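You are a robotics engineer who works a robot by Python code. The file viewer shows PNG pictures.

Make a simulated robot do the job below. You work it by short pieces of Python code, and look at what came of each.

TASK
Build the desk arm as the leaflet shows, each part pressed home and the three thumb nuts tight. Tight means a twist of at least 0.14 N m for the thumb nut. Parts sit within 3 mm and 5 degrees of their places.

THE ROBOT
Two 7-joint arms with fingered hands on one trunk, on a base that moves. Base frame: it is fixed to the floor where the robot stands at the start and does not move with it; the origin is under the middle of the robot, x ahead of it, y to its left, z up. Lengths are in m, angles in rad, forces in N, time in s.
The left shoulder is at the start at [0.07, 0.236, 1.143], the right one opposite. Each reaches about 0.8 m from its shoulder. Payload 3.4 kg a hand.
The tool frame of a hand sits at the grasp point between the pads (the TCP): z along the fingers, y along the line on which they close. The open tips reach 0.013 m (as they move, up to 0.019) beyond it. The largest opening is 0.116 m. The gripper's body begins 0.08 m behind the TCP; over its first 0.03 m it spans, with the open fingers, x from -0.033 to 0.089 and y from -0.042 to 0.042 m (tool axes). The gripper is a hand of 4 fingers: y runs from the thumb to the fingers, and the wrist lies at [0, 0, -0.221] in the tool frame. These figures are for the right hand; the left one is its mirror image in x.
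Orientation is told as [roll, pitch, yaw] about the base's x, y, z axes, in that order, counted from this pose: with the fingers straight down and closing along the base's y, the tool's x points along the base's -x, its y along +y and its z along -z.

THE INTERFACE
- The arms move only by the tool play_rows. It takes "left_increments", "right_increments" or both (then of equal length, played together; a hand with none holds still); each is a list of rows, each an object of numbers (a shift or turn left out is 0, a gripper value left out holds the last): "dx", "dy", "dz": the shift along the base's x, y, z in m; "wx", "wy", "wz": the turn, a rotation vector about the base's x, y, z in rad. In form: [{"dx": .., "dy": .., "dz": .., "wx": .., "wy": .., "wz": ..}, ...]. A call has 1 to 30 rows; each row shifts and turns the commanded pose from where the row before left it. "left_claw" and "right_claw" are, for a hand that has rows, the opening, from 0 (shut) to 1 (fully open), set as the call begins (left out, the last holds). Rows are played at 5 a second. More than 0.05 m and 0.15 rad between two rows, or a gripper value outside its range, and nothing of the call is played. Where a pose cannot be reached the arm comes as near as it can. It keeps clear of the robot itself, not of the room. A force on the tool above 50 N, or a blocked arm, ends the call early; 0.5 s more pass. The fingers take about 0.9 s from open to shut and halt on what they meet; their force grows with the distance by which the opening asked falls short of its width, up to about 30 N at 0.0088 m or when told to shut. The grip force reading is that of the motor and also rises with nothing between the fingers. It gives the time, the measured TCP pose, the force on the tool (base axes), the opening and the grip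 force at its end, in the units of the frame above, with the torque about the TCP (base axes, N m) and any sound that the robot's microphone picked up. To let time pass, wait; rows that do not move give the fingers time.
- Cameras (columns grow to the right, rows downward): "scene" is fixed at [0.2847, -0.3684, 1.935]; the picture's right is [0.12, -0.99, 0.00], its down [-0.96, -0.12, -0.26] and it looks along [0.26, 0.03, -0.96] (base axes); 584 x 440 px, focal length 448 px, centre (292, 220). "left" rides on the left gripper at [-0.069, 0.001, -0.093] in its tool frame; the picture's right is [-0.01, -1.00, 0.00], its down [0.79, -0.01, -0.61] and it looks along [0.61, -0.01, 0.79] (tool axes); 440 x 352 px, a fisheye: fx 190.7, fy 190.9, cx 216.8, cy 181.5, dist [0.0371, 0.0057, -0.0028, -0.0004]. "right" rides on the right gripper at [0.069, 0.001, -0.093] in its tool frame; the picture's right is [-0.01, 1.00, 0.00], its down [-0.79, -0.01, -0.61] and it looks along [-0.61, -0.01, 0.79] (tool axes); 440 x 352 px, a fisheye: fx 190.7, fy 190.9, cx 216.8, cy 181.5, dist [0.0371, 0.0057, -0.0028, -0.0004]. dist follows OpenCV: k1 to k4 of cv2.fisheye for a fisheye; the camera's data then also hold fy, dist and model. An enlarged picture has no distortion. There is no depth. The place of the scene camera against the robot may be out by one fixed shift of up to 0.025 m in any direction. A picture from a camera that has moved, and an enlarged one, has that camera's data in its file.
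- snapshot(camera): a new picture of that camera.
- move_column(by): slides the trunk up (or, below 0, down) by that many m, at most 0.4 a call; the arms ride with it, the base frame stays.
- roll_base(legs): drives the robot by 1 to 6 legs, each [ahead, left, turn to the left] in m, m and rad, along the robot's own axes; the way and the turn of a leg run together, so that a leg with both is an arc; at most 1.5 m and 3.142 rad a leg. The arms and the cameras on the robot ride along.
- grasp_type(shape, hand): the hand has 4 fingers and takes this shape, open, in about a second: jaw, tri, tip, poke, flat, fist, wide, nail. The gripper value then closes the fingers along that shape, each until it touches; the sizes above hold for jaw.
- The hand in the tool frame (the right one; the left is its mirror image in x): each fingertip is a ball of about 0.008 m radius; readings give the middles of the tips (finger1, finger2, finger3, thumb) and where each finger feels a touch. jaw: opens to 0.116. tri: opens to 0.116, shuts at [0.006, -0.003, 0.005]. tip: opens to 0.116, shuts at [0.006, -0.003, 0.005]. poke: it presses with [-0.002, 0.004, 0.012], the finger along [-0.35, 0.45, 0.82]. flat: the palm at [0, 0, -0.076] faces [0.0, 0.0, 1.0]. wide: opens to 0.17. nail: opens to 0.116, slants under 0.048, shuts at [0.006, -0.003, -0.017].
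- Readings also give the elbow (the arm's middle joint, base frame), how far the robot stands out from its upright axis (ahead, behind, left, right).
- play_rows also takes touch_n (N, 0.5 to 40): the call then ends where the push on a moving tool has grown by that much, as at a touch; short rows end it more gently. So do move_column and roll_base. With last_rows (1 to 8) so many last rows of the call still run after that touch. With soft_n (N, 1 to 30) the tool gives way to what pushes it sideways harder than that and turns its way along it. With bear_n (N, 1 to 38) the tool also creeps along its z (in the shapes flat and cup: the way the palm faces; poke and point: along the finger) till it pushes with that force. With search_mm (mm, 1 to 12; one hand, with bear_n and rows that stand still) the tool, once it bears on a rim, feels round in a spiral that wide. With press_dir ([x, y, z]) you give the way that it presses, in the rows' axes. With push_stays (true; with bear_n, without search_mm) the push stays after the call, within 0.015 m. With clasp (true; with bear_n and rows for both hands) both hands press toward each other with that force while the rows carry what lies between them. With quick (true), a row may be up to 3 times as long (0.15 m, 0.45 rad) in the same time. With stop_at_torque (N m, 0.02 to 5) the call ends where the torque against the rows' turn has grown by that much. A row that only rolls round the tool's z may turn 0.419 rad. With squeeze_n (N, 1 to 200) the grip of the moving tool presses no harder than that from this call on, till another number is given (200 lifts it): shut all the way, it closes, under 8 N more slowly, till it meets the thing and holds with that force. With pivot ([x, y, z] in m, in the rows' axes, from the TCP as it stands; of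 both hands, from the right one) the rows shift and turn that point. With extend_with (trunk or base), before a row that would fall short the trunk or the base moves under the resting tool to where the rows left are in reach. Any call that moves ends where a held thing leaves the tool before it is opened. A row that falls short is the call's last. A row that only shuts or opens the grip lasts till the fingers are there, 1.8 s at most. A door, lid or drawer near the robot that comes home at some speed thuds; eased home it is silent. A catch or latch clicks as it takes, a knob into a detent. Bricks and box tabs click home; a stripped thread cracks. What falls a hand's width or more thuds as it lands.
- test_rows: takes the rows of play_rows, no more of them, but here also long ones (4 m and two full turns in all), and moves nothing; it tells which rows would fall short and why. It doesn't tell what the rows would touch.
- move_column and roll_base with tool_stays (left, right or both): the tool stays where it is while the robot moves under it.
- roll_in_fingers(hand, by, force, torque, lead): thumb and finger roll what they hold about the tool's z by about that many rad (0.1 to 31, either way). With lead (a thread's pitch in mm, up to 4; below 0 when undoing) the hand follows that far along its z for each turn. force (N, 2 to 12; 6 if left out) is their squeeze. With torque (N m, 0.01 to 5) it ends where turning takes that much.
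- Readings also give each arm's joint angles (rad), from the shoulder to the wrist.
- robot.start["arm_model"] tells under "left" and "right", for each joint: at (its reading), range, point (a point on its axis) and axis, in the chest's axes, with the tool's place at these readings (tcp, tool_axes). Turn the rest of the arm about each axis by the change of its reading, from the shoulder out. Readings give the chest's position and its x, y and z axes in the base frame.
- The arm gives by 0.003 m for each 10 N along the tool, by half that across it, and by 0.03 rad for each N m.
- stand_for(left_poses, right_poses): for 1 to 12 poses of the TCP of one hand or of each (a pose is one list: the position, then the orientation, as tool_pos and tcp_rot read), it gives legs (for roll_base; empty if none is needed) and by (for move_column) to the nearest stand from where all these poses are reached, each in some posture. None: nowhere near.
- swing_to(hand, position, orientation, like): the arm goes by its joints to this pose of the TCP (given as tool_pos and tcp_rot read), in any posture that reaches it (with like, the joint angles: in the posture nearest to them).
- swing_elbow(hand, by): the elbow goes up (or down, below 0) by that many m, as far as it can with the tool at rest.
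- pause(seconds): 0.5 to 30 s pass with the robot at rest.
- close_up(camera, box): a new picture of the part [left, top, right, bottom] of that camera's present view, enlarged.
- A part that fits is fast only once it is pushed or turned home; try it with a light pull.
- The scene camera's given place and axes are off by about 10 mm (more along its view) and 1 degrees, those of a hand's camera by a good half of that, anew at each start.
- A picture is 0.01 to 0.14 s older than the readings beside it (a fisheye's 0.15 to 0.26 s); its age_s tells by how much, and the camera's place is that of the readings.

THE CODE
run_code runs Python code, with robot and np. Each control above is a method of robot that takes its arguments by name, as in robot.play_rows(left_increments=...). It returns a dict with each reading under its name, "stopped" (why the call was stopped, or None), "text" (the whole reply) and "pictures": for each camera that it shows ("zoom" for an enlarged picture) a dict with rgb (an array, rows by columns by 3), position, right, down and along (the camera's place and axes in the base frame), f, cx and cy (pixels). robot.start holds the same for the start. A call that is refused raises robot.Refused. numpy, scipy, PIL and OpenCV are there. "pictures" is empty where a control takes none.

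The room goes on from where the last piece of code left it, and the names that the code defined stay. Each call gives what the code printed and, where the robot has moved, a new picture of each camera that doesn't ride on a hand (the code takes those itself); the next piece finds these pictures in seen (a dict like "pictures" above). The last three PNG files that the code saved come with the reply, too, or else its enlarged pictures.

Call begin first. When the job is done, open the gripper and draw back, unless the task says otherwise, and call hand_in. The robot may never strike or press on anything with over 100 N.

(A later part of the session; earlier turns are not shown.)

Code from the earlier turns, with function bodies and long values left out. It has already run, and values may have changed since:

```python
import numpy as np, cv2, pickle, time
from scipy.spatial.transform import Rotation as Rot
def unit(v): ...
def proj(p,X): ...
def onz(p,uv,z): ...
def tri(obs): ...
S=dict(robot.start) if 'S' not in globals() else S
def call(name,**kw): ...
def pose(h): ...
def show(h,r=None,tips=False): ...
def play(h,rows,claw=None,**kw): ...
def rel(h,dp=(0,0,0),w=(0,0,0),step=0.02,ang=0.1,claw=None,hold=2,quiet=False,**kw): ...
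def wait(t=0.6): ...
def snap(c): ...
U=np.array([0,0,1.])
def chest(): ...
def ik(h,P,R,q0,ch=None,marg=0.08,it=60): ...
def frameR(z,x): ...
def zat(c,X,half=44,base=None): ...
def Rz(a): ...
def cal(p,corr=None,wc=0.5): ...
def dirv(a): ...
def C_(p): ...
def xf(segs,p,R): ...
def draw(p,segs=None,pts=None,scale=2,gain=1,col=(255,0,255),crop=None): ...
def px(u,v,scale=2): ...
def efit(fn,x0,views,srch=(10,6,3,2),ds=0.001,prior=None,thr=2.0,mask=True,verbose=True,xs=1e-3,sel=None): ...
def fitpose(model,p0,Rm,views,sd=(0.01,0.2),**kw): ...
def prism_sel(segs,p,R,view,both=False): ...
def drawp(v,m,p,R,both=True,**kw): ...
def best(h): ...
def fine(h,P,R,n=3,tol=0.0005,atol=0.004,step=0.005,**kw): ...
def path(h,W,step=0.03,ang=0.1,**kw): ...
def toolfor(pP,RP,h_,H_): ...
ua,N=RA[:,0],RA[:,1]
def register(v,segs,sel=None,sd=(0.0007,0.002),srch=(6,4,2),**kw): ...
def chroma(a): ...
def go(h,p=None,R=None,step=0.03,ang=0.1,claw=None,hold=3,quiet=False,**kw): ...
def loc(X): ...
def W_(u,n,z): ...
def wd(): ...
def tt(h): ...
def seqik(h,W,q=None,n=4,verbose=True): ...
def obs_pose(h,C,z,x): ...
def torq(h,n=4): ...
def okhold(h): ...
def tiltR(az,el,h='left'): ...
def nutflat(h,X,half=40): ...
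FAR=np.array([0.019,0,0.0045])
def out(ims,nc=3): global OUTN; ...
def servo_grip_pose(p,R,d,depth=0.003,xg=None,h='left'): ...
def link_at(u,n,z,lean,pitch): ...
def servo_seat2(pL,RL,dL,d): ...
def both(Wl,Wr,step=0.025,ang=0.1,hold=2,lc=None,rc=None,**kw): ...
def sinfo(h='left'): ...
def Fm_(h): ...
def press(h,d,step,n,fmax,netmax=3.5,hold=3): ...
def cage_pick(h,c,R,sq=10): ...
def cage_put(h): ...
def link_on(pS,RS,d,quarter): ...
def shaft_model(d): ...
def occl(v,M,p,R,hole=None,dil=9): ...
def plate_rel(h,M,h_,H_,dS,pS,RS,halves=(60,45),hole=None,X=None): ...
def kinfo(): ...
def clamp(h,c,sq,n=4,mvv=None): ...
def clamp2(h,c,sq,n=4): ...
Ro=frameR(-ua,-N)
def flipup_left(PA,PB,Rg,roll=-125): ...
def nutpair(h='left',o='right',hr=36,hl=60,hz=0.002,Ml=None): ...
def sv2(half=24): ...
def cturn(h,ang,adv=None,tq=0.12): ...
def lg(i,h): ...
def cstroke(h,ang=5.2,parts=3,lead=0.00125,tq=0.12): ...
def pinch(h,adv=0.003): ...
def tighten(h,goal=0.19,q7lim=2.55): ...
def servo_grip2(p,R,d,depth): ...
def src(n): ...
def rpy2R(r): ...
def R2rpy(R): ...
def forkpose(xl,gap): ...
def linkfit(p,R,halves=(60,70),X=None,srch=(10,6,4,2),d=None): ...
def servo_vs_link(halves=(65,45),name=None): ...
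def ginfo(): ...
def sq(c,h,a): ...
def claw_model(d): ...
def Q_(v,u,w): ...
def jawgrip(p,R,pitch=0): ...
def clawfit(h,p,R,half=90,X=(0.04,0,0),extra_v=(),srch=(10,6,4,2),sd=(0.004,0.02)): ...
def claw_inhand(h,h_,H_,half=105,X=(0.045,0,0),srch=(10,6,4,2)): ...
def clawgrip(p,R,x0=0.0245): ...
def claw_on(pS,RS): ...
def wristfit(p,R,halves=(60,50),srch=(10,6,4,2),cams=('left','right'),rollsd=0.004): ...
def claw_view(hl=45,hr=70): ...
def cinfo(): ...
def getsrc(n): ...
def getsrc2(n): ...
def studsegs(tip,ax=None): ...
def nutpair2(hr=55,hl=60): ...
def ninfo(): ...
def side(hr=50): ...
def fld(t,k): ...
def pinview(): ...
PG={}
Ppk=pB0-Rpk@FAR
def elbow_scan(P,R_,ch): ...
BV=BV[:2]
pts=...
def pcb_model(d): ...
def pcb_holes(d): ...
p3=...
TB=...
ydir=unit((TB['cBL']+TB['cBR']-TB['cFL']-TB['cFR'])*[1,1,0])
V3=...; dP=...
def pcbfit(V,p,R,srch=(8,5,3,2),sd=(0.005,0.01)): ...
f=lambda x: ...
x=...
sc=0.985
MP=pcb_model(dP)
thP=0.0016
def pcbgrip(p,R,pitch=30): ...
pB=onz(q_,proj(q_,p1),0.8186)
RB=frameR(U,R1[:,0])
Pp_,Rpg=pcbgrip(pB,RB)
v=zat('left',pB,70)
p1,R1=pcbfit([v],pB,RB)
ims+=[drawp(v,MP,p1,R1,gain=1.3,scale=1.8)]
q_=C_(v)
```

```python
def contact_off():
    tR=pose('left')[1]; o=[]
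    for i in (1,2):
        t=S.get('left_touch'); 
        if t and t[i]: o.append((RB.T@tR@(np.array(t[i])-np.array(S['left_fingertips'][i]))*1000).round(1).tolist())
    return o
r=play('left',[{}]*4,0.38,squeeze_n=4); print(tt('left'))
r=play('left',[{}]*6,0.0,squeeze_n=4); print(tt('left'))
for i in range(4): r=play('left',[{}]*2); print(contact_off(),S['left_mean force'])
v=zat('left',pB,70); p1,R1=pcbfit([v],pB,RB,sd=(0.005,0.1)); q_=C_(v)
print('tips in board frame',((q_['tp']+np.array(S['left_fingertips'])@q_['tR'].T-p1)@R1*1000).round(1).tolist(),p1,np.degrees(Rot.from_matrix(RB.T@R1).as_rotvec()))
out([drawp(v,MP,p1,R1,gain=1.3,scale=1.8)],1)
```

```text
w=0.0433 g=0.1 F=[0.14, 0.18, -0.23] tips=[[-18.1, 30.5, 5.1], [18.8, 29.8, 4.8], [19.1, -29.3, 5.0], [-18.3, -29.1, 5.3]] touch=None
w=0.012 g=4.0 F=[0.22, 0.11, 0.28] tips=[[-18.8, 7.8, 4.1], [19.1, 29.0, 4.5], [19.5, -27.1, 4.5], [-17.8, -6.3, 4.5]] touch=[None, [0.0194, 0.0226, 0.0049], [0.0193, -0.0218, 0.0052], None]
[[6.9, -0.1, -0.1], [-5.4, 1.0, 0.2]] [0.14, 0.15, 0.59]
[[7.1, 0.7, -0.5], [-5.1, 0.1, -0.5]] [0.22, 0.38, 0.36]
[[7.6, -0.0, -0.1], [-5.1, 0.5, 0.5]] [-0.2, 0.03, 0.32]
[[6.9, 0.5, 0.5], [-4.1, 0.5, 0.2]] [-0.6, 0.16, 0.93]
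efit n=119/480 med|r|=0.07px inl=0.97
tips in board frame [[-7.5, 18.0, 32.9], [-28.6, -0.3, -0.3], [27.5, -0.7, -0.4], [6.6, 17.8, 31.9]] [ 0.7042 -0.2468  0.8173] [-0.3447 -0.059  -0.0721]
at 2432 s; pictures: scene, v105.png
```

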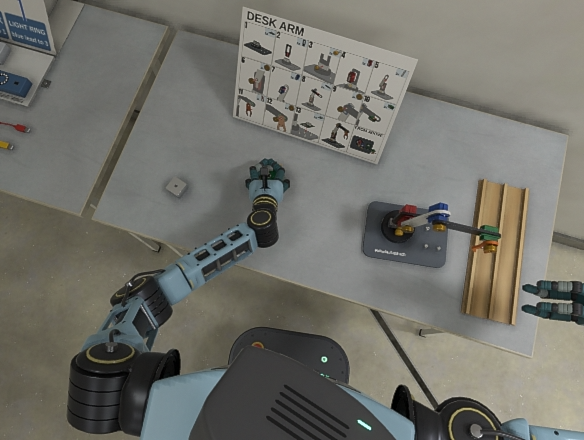

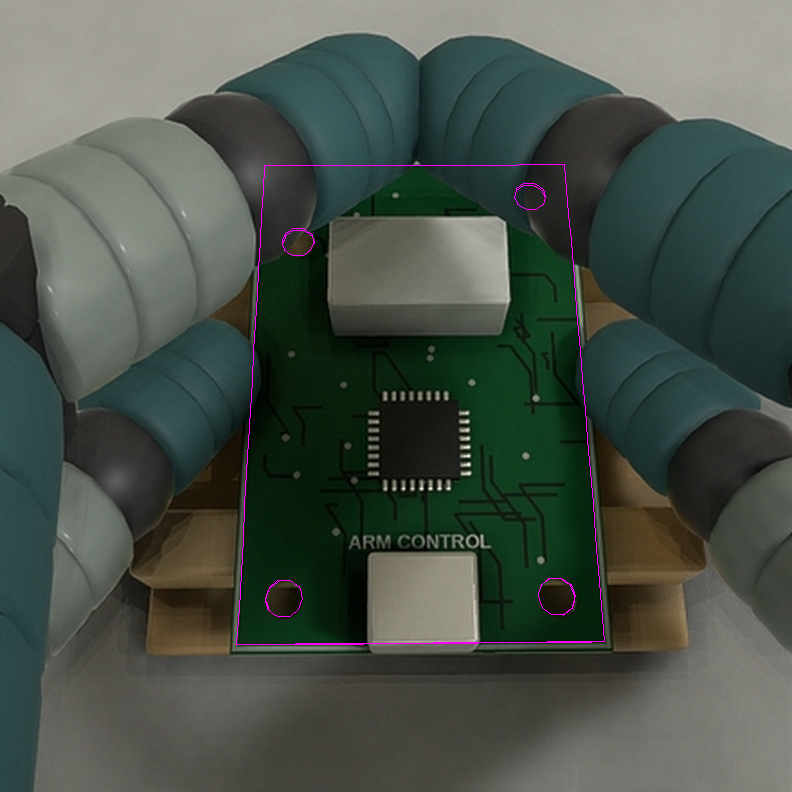

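```python
r=play('left',[{}]*6,0.29,squeeze_n=6); print(tt('left'))
r=play('left',[{}]*5,0.29,squeeze_n=12); print(tt('left'))
def pcb_inhand(h_,H_,half=70,srch=(8,5,3,2)):
    tp,tR=pose('left'); v=zat('left',tp+tR@h_,half); q_=cal(v); tp,tR=q_['tp'],q_['tR']; p,R=tp+tR@h_,tR@H_
    p1,R1=pcbfit([v],p,R,srch=srch,sd=(0.004,0.1))
    print('in hand change',(R.T@(p1-p)*1000).round(2),np.degrees(Rot.from_matrix(R.T@R1).as_rotvec()).round(2))
    return tR.T@(p1-tp),tR.T@R1,drawp(v,MP,p1,R1,gain=1.3,scale=1.6)
hP,HP=q_['tR'].T@(p1-q_['tp']),q_['tR'].T@R1
hP,HP,im=pcb_inhand(hP,HP)
rel('left',U*0.008,step=0.003,hold=3); hP,HP,im2=pcb_inhand(hP,HP); print(tt('left')); wait(3); hP,HP,im2=pcb_inhand(hP,HP)
out([im,im2],2)
```

```text
w=0.0335 g=0.1 F=[0.05, -0.02, 0.85] tips=[[-18.8, 25.0, 4.8], [19.5, 26.7, 4.8], [19.5, -27.1, 4.5], [-18.3, -24.8, 5.9]] touch=[None, [0.0193, 0.0219, 0.0062], [0.0191, -0.0218, 0.0063], None]
w=0.0339 g=0.0 F=[0.52, -0.18, 2.48] tips=[[-18.8, 25.0, 4.8], [19.5, 26.7, 4.8], [18.8, -26.9, 4.8], [-18.3, -24.8, 5.9]] touch=[None, [0.0193, 0.0218, 0.0062], [0.0196, -0.0223, 0.0059], None]
efit n=199/480 med|r|=0.07px inl=0.98
in hand change [-0.11  0.47 -0.61] [ 0.02 -0.07  0.08]
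left p=[0.7089, -0.2461, 0.8438] rpy=[-0.005, -1.048, 0.104] F=[-0.11, 0.16, 0.57] M=[-0.02, 0.02, 0.03] w=0.0304 g=0.1
efit n=180/480 med|r|=0.07px inl=0.99
in hand change [ 0.44 -0.42 -5.05] [ 3.99  0.23 -0.07]
w=0.0304 g=0.1 F=[-0.11, 0.16, 0.57] tips=[[-18.8, 25.0, 4.8], [19.3, 19.8, 3.7], [19.0, -19.9, 4.0], [-18.3, -24.8, 5.9]] touch=[None, [0.022, 0.0204, 0.0109], [0.0226, -0.0223, 0.0118], None]
efit n=190/480 med|r|=0.08px inl=0.99
in hand change [-0.7  -0.43 -1.62] [-3.97 -0.17  0.17]
at 2442 s; pictures: scene, v106.png
```

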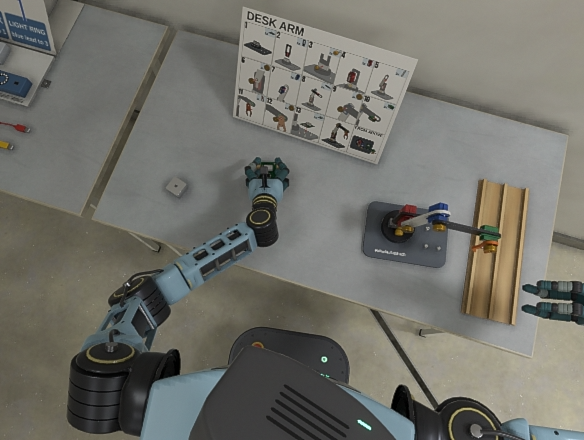

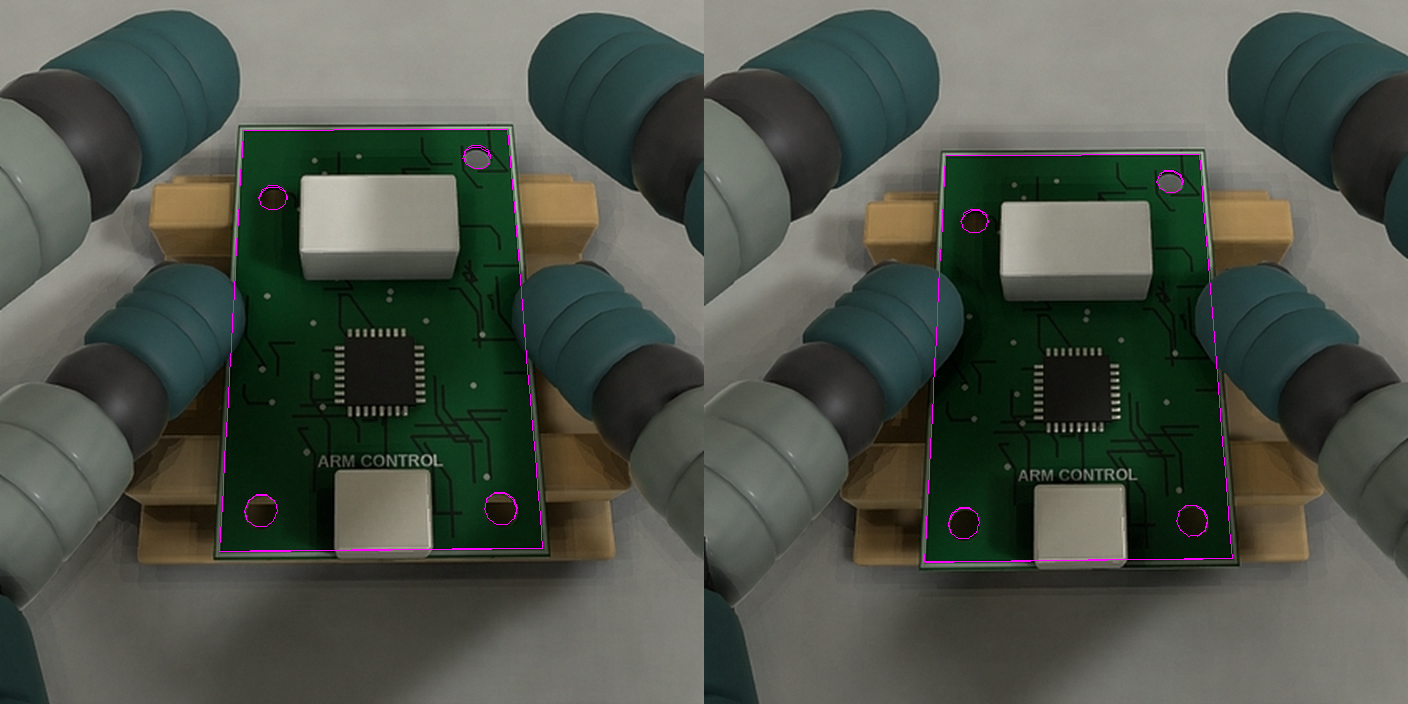

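```python
r=play('left',[{}]*5,0.44); rel('left',U*0.002,hold=3,quiet=True)
v=zat('left',pB,70); p1,R1=pcbfit([v],pB,RB); q_=C_(v); print(p1,np.degrees(Rot.from_matrix(RB.T@R1).as_rotvec()))
pB=onz(q_,proj(q_,p1),0.8178); RB=frameR(U,R1[:,0]); Pp_,Rpg=pcbgrip(pB,RB)
go('left',Pp_,Rpg,step=0.003,touch_n=2.5); fine('left',Pp_-U*0.0003,Rpg,touch_n=2.5)
v=zat('left',pB,70); p1,R1=pcbfit([v],pB,RB); q_=C_(v)
def tipsin(p,R,q_): return ((q_['tp']+np.array(S['left_fingertips'])@q_['tR'].T-p)@R*1000).round(1).tolist()[1:3]
print(tipsin(p1,R1,q_))
dz=np.mean(np.array(tipsin(p1,R1,q_))[:,2])+1.3
if abs(dz)>0.4: rel('left',-U*dz/1000,hold=3,quiet=True)
r=play('left',[{}]*4,0.39,squeeze_n=4); r=play('left',[{}]*6,0.0,squeeze_n=4); print(tt('left'))
r=play('left',[{}]*4,0.0,squeeze_n=8); print(tt('left'),contact_off())
v=zat('left',pB,70); p1,R1=pcbfit([v],pB,RB,sd=(0.005,0.1)); q_=C_(v); print(tipsin(p1,R1,q_))
hP,HP=q_['tR'].T@(p1-q_['tp']),q_['tR'].T@R1
rel('left',U*0.005,step=0.002,hold=3); hP,HP,im=pcb_inhand(hP,HP); print(tt('left')); wait(3); hP,HP,im2=pcb_inhand(hP,HP)
out([im,im2],2)
```

```text
efit n=227/480 med|r|=0.08px inl=0.99
[ 0.7032 -0.2473  0.8191] [-0.1035 -0.0255  0.1773]
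left at [0.7095, -0.2458, 0.8364] err [-0.3 -0.8 -0.7] [0.2 0.  0.1] F [0.36, 0.13, -0.39] w 0.0504
fine err mm [ 0.28  0.27 -0.41] deg [ 0.07 -0.27  0.12] F [-0.08, -0.28, -0.06]
efit n=227/480 med|r|=0.06px inl=0.98
[[-32.3, 0.4, -1.8], [33.9, -0.6, -0.2]]
w=0.0109 g=4.1 F=[-0.08, 0.15, 0.15] tips=[[-19.5, 6.0, 4.3], [19.0, 28.3, 4.6], [18.4, -27.3, 4.2], [-19.5, -5.9, 3.8]] touch=[None, [0.0185, 0.0217, 0.0047], [0.0194, -0.0222, 0.0044], None]
w=0.0113 g=8.3 F=[-0.08, 0.01, 0.02] tips=[[-19.8, 4.5, 4.8], [19.0, 28.3, 4.6], [18.4, -27.3, 4.2], [-19.5, -5.9, 3.8]] touch=[None, [0.019, 0.0226, 0.0055], [0.0195, -0.0215, 0.0046], None] [[5.7, 0.8, -0.5], [-5.8, -0.2, -1.1]]
efit n=114/480 med|r|=0.07px inl=0.96
[[-28.2, 0.1, -1.4], [27.4, 0.5, -0.5]]
left p=[0.7089, -0.2466, 0.841] rpy=[0.001, -1.042, 0.106] F=[-0.14, 0.18, -0.23] M=[-0.02, -0.01, 0.0] w=0.0113 g=7.9
efit n=116/480 med|r|=0.09px inl=0.95
in hand change [ 0.    0.02 -0.04] [-0.06  0.07 -0.  ]
w=0.0113 g=7.9 F=[-0.14, 0.18, -0.23] tips=[[-19.8, 4.5, 4.8], [19.0, 28.3, 4.6], [18.4, -27.3, 4.2], [-19.5, -5.9, 3.8]] touch=[None, [0.0185, 0.0225, 0.0059], [0.0188, -0.0226, 0.0048], None]
efit n=115/480 med|r|=0.09px inl=0.95
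in hand change [-0.04  0.01 -0.01] [ 0.08 -0.37  0.03]
at 2463 s; pictures: scene, v107.png
```

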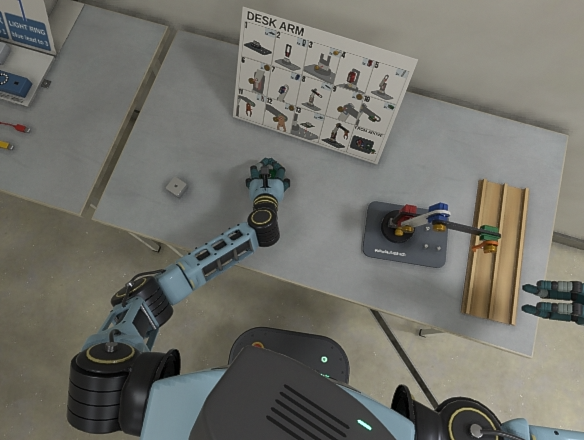

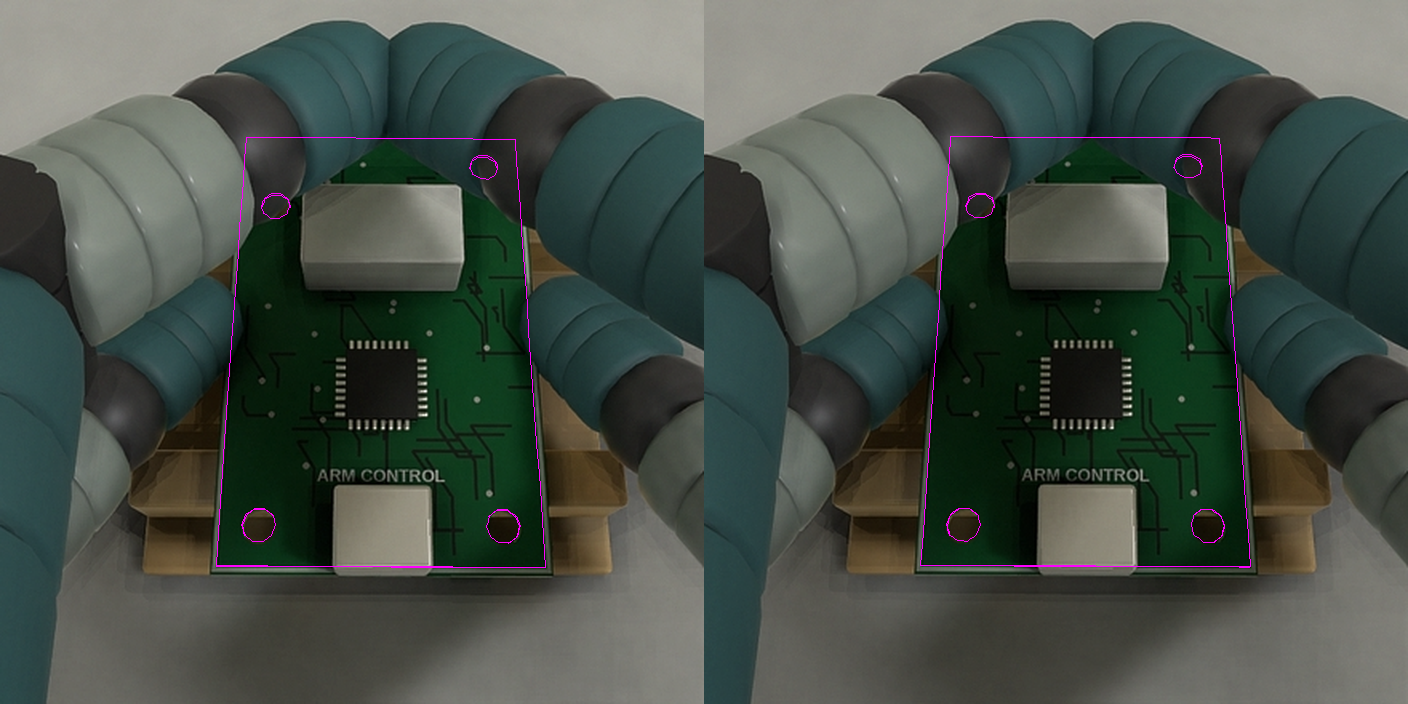

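```python
rel('left',U*0.012,step=0.004,quiet=True)
tp,tR=best('left'); pc=tp+tR@hP
r=path('left',[toolfor(pc+[-0.075,-0.01,0],frameR(U,ua),hP,HP)],step=0.012,ang=0.04)
hP,HP,im=pcb_inhand(hP,HP); print(hP*1000,tt('left'))
r=call('roll_base',legs=[[-0.16,0,0]]); print(r['stopped'],S['robot x, y, heading'])
hP,HP,im2=pcb_inhand(hP,HP); tp,tR=best('left'); print(tp+tR@hP,(tR@HP).round(3))
out([im,im2],2)
```

```text
left p=[0.6325, -0.2567, 0.8524] rpy=[0.012, -1.047, -0.044] F=[-0.1, 0.5, 0.4] M=[-0.01, -0.05, 0.0] w=0.0113 g=8.0
   q [0.257, 0.501, -1.04, 1.684, 2.567, 0.956, -0.164] elbow [0.2695, -0.0103, 1.0417]
efit n=114/480 med|r|=0.11px inl=0.90
in hand change [ 0.    0.01 -0.01] [ 0.02 -0.27 -0.02]
[18.0714  0.1461  3.7476] w=0.0113 g=8.0 F=None tips=[[-19.8, 4.5, 4.8], [19.0, 28.3, 4.6], [18.4, -27.3, 4.2], [-19.5, -5.9, 3.8]] touch=[None, [0.0192, 0.0218, 0.0048], [0.0193, -0.0223, 0.0045], None]
None [-0.0489, -0.3457, -0.033]
efit n=114/480 med|r|=0.07px inl=0.89
in hand change [-0.03  0.01 -0.02] [-0.07 -0.13  0.  ]
[ 0.4682 -0.2539  0.8361] [[-0.043  0.999  0.004]
 [-0.999 -0.043  0.004]
 [ 0.004 -0.004  1.   ]]
at 2470 s; pictures: scene, v108.png
```

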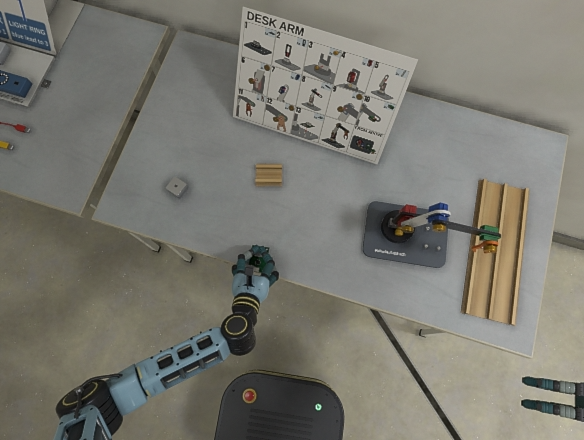

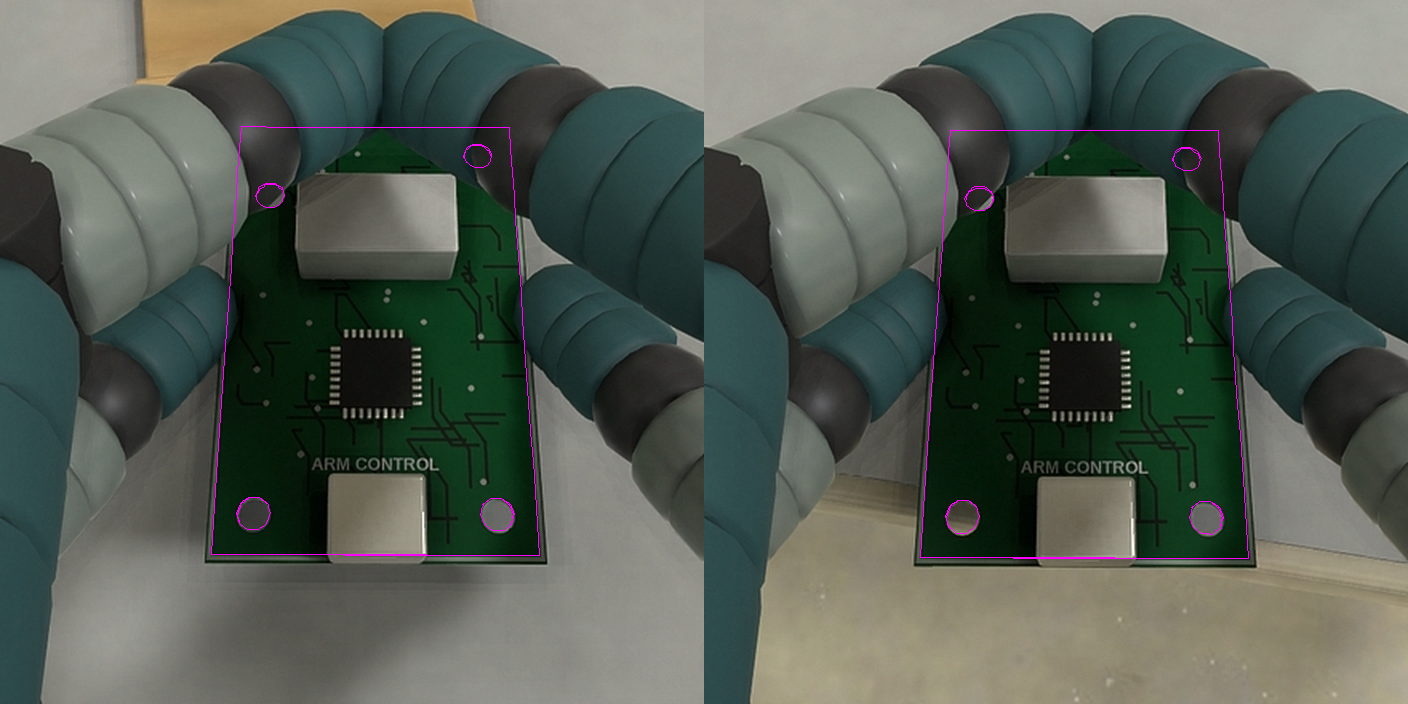

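```python
r=call('roll_base',legs=[[0,-0.375,0]]); print(r['stopped'],S['robot x, y, heading'])
hP,HP,im=pcb_inhand(hP,HP)
RPt=frameR(U,ua)
r=path('left',[toolfor(W_(85,-120,-6),RPt,hP,HP)],step=0.012,ang=0.04)
r=call('roll_base',legs=[[0.075,0,0]],tool_stays='left'); print(r['stopped'],S['robot x, y, heading']); show('left'); print(S['left_joint angles'])
W=[(W_(330,0,150),Ro),(W_(200,45,55),Ro)]; seqik('right',W)
r=path('right',W,claw=0.0,squeeze_n=8)
hP,HP,im=pcb_inhand(hP,HP); print(tt('left'))
out([im,draw(snap('right'),scale=2.2,gain=1.2)],2)
```

```text
None [-0.0676, -0.7202, -0.041]
efit n=114/480 med|r|=0.08px inl=0.92
in hand change [ 0.01  0.   -0.01] [-0.02  0.11  0.01]
left p=[0.4779, -0.6755, 0.8556] rpy=[0.021, -1.053, -0.05] F=[-0.3, 0.1, 0.5] M=[0.0, 0.05, 0.0] w=0.0113 g=7.7
   q [0.314, 0.34, -1.056, 1.552, 2.539, 0.988, -0.188] elbow [0.114, -0.424, 1.0336]
None [0.0099, -0.7245, -0.04]
left p=[0.4759, -0.676, 0.8549] rpy=[0.018, -1.056, -0.05] F=[0.3, -0.7, 0.4] M=[0.0, 0.0, 0.04] w=0.0113 g=7.9
[0.161, 0.431, -1.114, 1.763, 2.421, 1.103, -0.136]
[ 0.58  -0.925  0.992] z [ 0.05  1.   -0.  ] q [ 1.06  0.33 -1.73  0.11  0.15  1.77  1.04] e0.0274 wr [ 0.55 -1.14  1.  ] el [ 0.3  -1.04  1.15]
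[ 0.631 -0.797  0.897] z [ 0.05  1.   -0.  ] q [ 0.98  0.11 -1.77  0.11  0.2   1.51  0.95] e0.0876 wr [ 0.54 -1.01  0.95] el [ 0.29 -0.97  1.12]
Traceback (most recent call last):
  File "code307", line 7, in <module>
    r=path('right',W,claw=0.0,squeeze_n=8)
RuntimeError: right hand would fall short: row 12, 13, 14, 15, 16, 17, 18, 19 (row 12: the arm is stretched; short by 0.016 m and 0.0 rad; the last pose is in reach with the trunk moved by -0.25 m; with extend_with the robot looks for a place from which the rows are in reach)
right fingertips at the last pose, as now bent (base frame): [[0.614, -0.793, 0.92], [0.652, -0.794, 0.92], [0.651, -0.794, 0.874], [0.614, -0.792, 0.873]]
at 2479 s; pictures: scene, 4270_zoom.png
```

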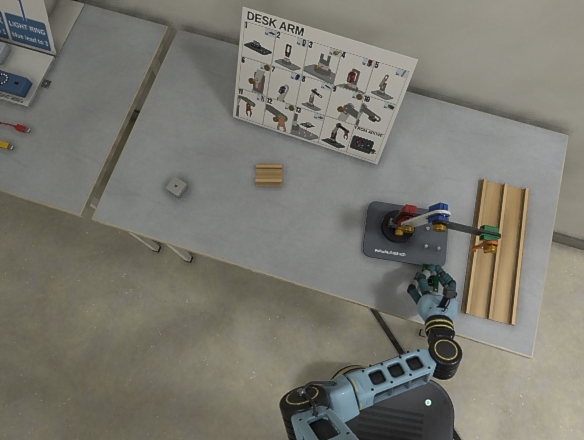

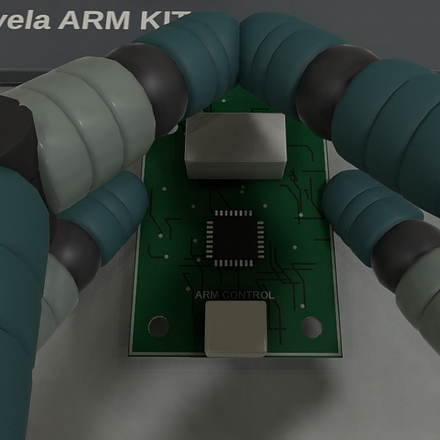

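```python
c,C=chest(); Ppl,Rpl=toolfor(W_(90.1,-11.6,-19.5),RPt,hP,HP)
def obsR(azm,el,cam):
    z=dirv(azm)*np.cos(np.radians(el))-U*np.sin(np.radians(el)); return obs_pose('right',cam,z,np.cross(U,z))
Pob,Rob=obsR(78,12,W_(265,-30,45)); print(loc(Pob),Rob.round(2))
for dx,dz in [(0,0),(0.05,-0.04),(0.07,-0.06),(0.09,-0.06)]:
    ch=(c+[dx,0,dz],C); a,e=ik('left',Ppl,Rpl,S['left_joint angles'],ch); a2,e2=ik('left',*pose('left'),S['left_joint angles'],ch); b_,e3=ik('right',Pob,Rob,[1.2,0.7,-1.6,1.1,0.1,1.2,1.1],ch)
    print(dx,dz,a.round(2),round(e,4),a2.round(2),round(e2,4),b_.round(2),round(e3,4))
```

```text
[188.7  54.7  24.7] [[-0.97  0.05  0.23]
 [ 0.23  0.2   0.95]
 [-0.    0.98 -0.21]]
0 0 [ 0.4   0.25 -1.05  1.34  2.55  0.89 -0.17] 0.0 [ 0.17  0.42 -1.11  1.75  2.42  1.1  -0.14] 0.0 [ 0.96  0.07 -1.69  0.11  0.06  1.22  0.98] 0.0571
0.05 -0.04 [ 0.3   0.36 -1.06  1.67  2.57  1.07 -0.25] 0.0001 [ 0.08  0.49 -1.15  2.    2.38  1.25 -0.2 ] 0.0 [ 0.99  0.24 -1.69  0.41  0.05  1.13  0.98] 0.0
0.07 -0.06 [ 0.26  0.39 -1.06  1.8   2.57  1.14 -0.29] 0.0001 [ 0.04  0.51 -1.17  2.1   2.36  1.32 -0.24] 0.0 [ 1.02  0.48 -1.69  0.86  0.04  0.92  0.98] 0.0
0.09 -0.06 [ 0.22  0.41 -1.08  1.85  2.54  1.17 -0.28] 0.0 [ 0.    0.52 -1.19  2.13  2.31  1.34 -0.22] 0.0 [ 1.01  0.56 -1.69  1.01  0.05  0.85  0.96] 0.0
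at 2479 s; pictures: none, as the robot has not moved
```

```python
r=call('roll_base',legs=[[0.065,0,0]],tool_stays='left'); print(r['stopped'],S['robot x, y, heading'])
r=call('move_column',by=-0.05,tool_stays='left'); print(r['stopped'],S['chest position']); show('left'); show('right')
Pob,Rob=obsR(78,12,W_(265,-30,55))
W=[(W_(340,-20,170),Ro),(W_(270,45,80),Rob),(Pob,Rob)]; seqik('right',W)
r=path('right',W,claw=0.0,squeeze_n=8,step=0.02)
hP,HP,im=pcb_inhand(hP,HP); print(tt('left'))
pegs=np.array([PG[k_] for k_ in('FL','FR','BL','BR')])
out([im,draw(snap('right'),pts=pegs,scale=2.2,gain=1.2)],2)
```

```text
None [0.0743, -0.7264, -0.045]
None [0.0761, -0.729, 1.2338]
left p=[0.4763, -0.6757, 0.854] rpy=[0.018, -1.054, -0.05] F=[-0.4, 0.3, -0.3] M=[0.03, -0.01, -0.02] w=0.0113 g=8.0
right p=[0.362, -1.1578, 1.0793] rpy=[1.566, 0.0, -0.06] F=[-0.4, 0.2, -0.4] M=[-0.02, 0.0, -0.02] w=0.0308 g=0.0
[ 0.559 -0.934  1.012] z [ 0.05  1.   -0.  ] q [ 1.18  0.98 -1.72  1.21  0.09  1.34  1.04] e0.0000 wr [ 0.55 -1.16  1.01] el [ 0.29 -1.18  1.16]
[ 0.628 -0.867  0.922] z [ 0.23  0.95 -0.21] q [ 1.13  0.72 -1.75  1.04  0.06  0.99  1.02] e0.0000 wr [ 0.58 -1.08  0.97] el [ 0.33 -1.13  1.13]
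[ 0.641 -0.787  0.877] z [ 0.23  0.95 -0.21] q [ 1.04  0.44 -1.73  0.8   0.09  0.94  0.97] e0.0000 wr [ 0.59 -1.    0.92] el [ 0.35 -1.07  1.1 ]
right p=[0.6423, -0.7855, 0.8774] rpy=[1.366, -0.004, -0.232] F=[-0.5, 0.3, 0.3] M=[-0.03, 0.0, -0.01] w=0.0 g=8.0
   q [1.025, 0.456, -1.686, 0.831, 0.044, 0.927, 0.981] elbow [0.3478, -1.0685, 1.0954]
efit n=116/480 med|r|=0.07px inl=0.91
in hand change [ 0.03  0.01 -0.06] [0.05 0.28 0.01]
w=0.0113 g=7.5 F=None tips=[[-19.8, 4.5, 4.8], [19.0, 28.3, 4.6], [18.4, -27.3, 4.2], [-19.5, -5.9, 3.8]] touch=[None, [0.0191, 0.0219, 0.0047], [0.0197, -0.0214, 0.0053], None]
at 2492 s; pictures: scene, v109.png
```

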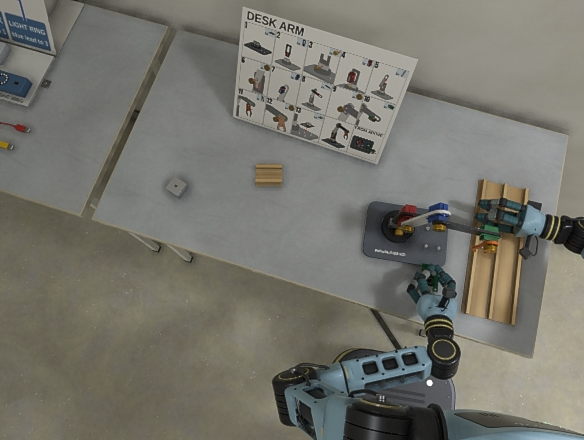

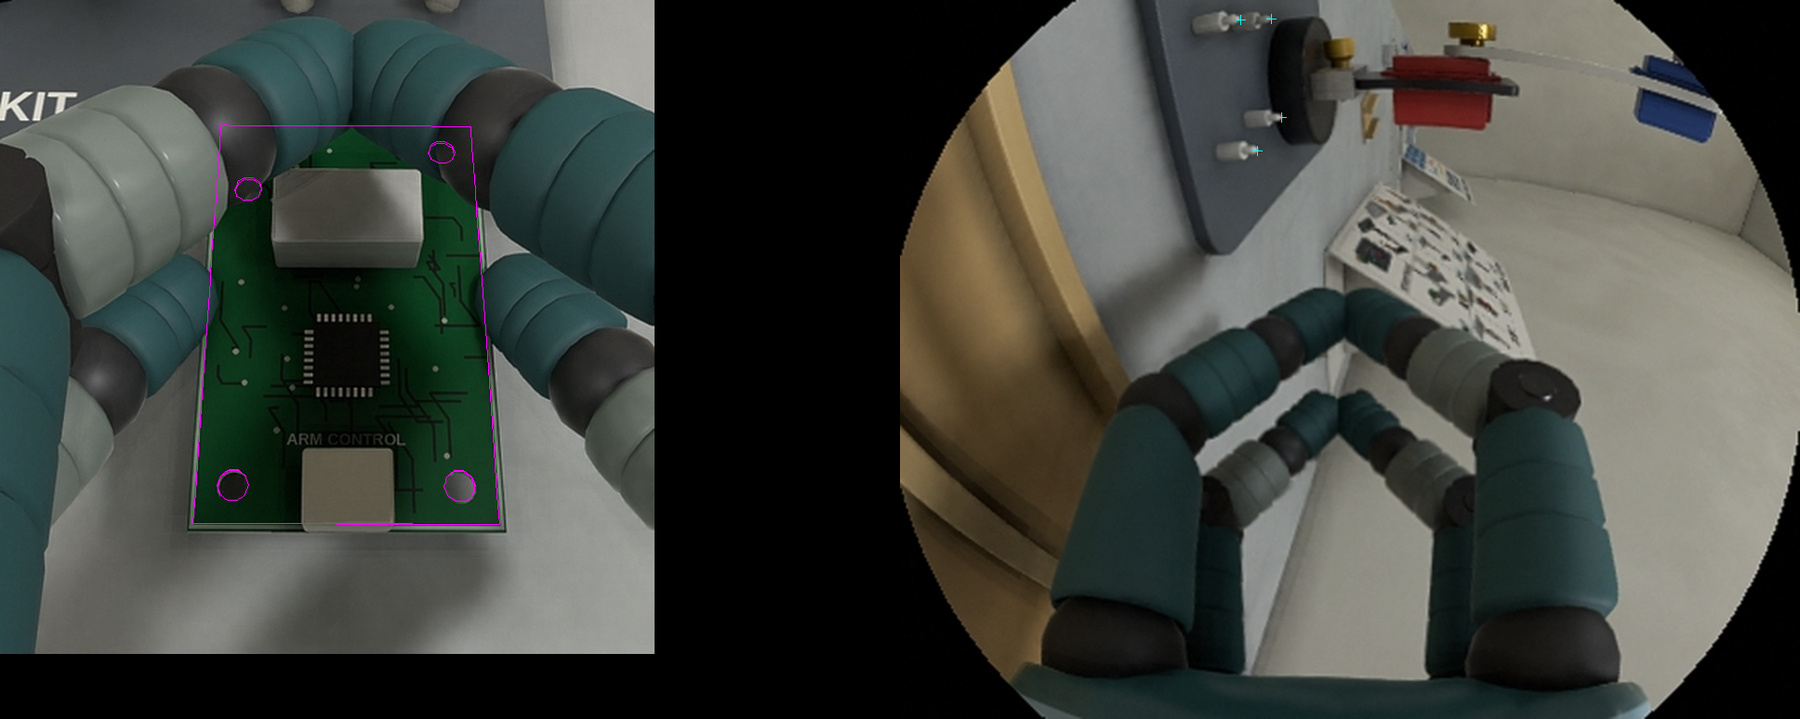

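```python
Pob,Rob=obsR(92,10,W_(262,-38,55)); print(loc(Pob)); r=path('right',[(Pob,Rob)],step=0.015)
hx,hy,hy2=dP[2:5]
pegc=W_(90.1,-11.6,-21.2)
r=path('left',[toolfor(W_(86,-60,-8),RPt,hP,HP)],step=0.01,touch_n=2)
ims=[draw(snap('right'),scale=2,gain=1.3),draw(snap('left'),scale=2,gain=1.3)]
out(ims,2)
```

```text
[166.8  25.7  37.9]
right p=[0.611, -0.7632, 0.8798] rpy=[1.397, 0.003, 0.005] F=[-0.7, 0.3, 0.2] M=[0.0, 0.04, -0.02] w=0.0 g=7.7
   q [1.04, 0.291, -1.731, 0.578, -0.021, 1.232, 1.002] elbow [0.3614, -1.0279, 1.0906]
left p=[0.5363, -0.6782, 0.8532] rpy=[0.016, -1.054, -0.05] F=[-0.1, 0.5, -0.9] M=[0.0, -0.01, -0.03] w=0.0113 g=8.3
   q [0.14, 0.45, -1.063, 1.941, 2.482, 1.194, -0.278] elbow [0.2065, -0.4036, 0.9788]
at 2498 s; pictures: scene, v110.png
```

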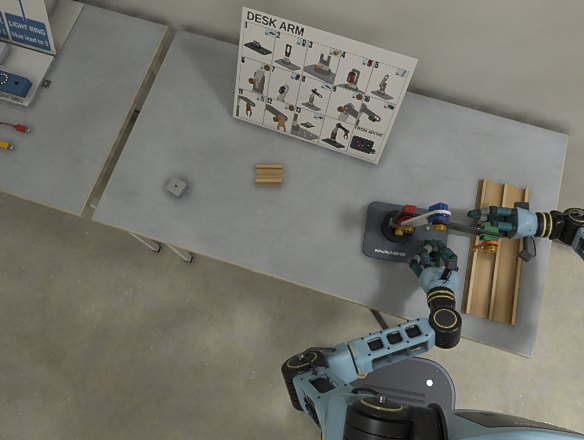

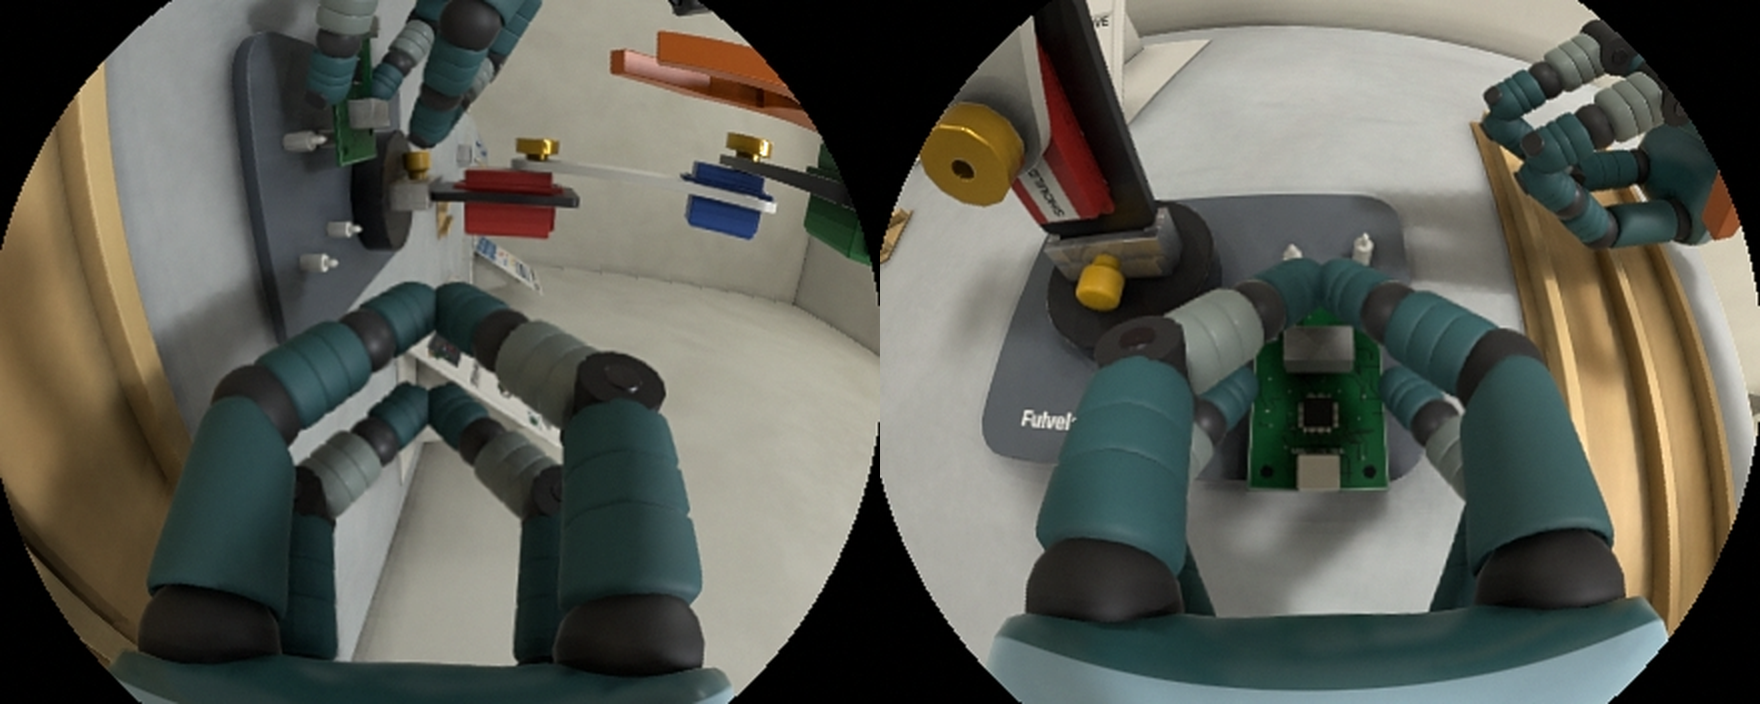

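```python
r=path('left',[toolfor(W_(90.1,-52,-7),RPt,hP,HP),toolfor(W_(90.1,-11.6,-7),RPt,hP,HP)],step=0.008,touch_n=2)
hP,HP,im=pcb_inhand(hP,HP)
P_,R_=toolfor(W_(90.1,-11.6,-10.5),RPt,hP,HP); fine('left',P_,R_)
def pcb_view(hl=45,hr=32):
    tp,tR=best('left'); p,R=tp+tR@hP,tR@HP
    print('board',loc(p),np.degrees(Rot.from_matrix(RPt.T@R).as_rotvec()).round(2))
    segs=xf(MP[:len(MP)//2],p,R)
    vl=zat('left',p+R@[0,-0.022,0],hl); vr=zat('right',pegc+U*0.006,hr)
    return [draw(v,segs,pts=pegs,gain=1.8,scale=2) for v in (vl,vr)],vl,vr
ims,vl,vr=pcb_view(); out(ims+[draw(snap('right'),scale=2,gain=1.3)],2)
```

```text
left p=[0.5855, -0.6859, 0.8523] rpy=[-0.004, -1.049, -0.033] F=[0.6, 0.2, 0.6] M=[0.0, -0.05, 0.02] w=0.0113 g=7.4
   q [0.251, 0.387, -1.028, 1.805, 2.583, 1.131, -0.307] elbow [0.2381, -0.4161, 0.9819]
efit n=117/480 med|r|=0.06px inl=0.91
in hand change [-0.   -0.   -0.01] [ 0.07 -0.03  0.05]
fine err mm [ 0.26  0.64 -0.8 ] deg [-0.14  0.16  0.19] F [-0.3, -0.63, 0.08]
board [ 90.7 -11.8  -9.7] [ 0.15  0.15 -0.19]
at 2506 s; pictures: scene, v111.png
```

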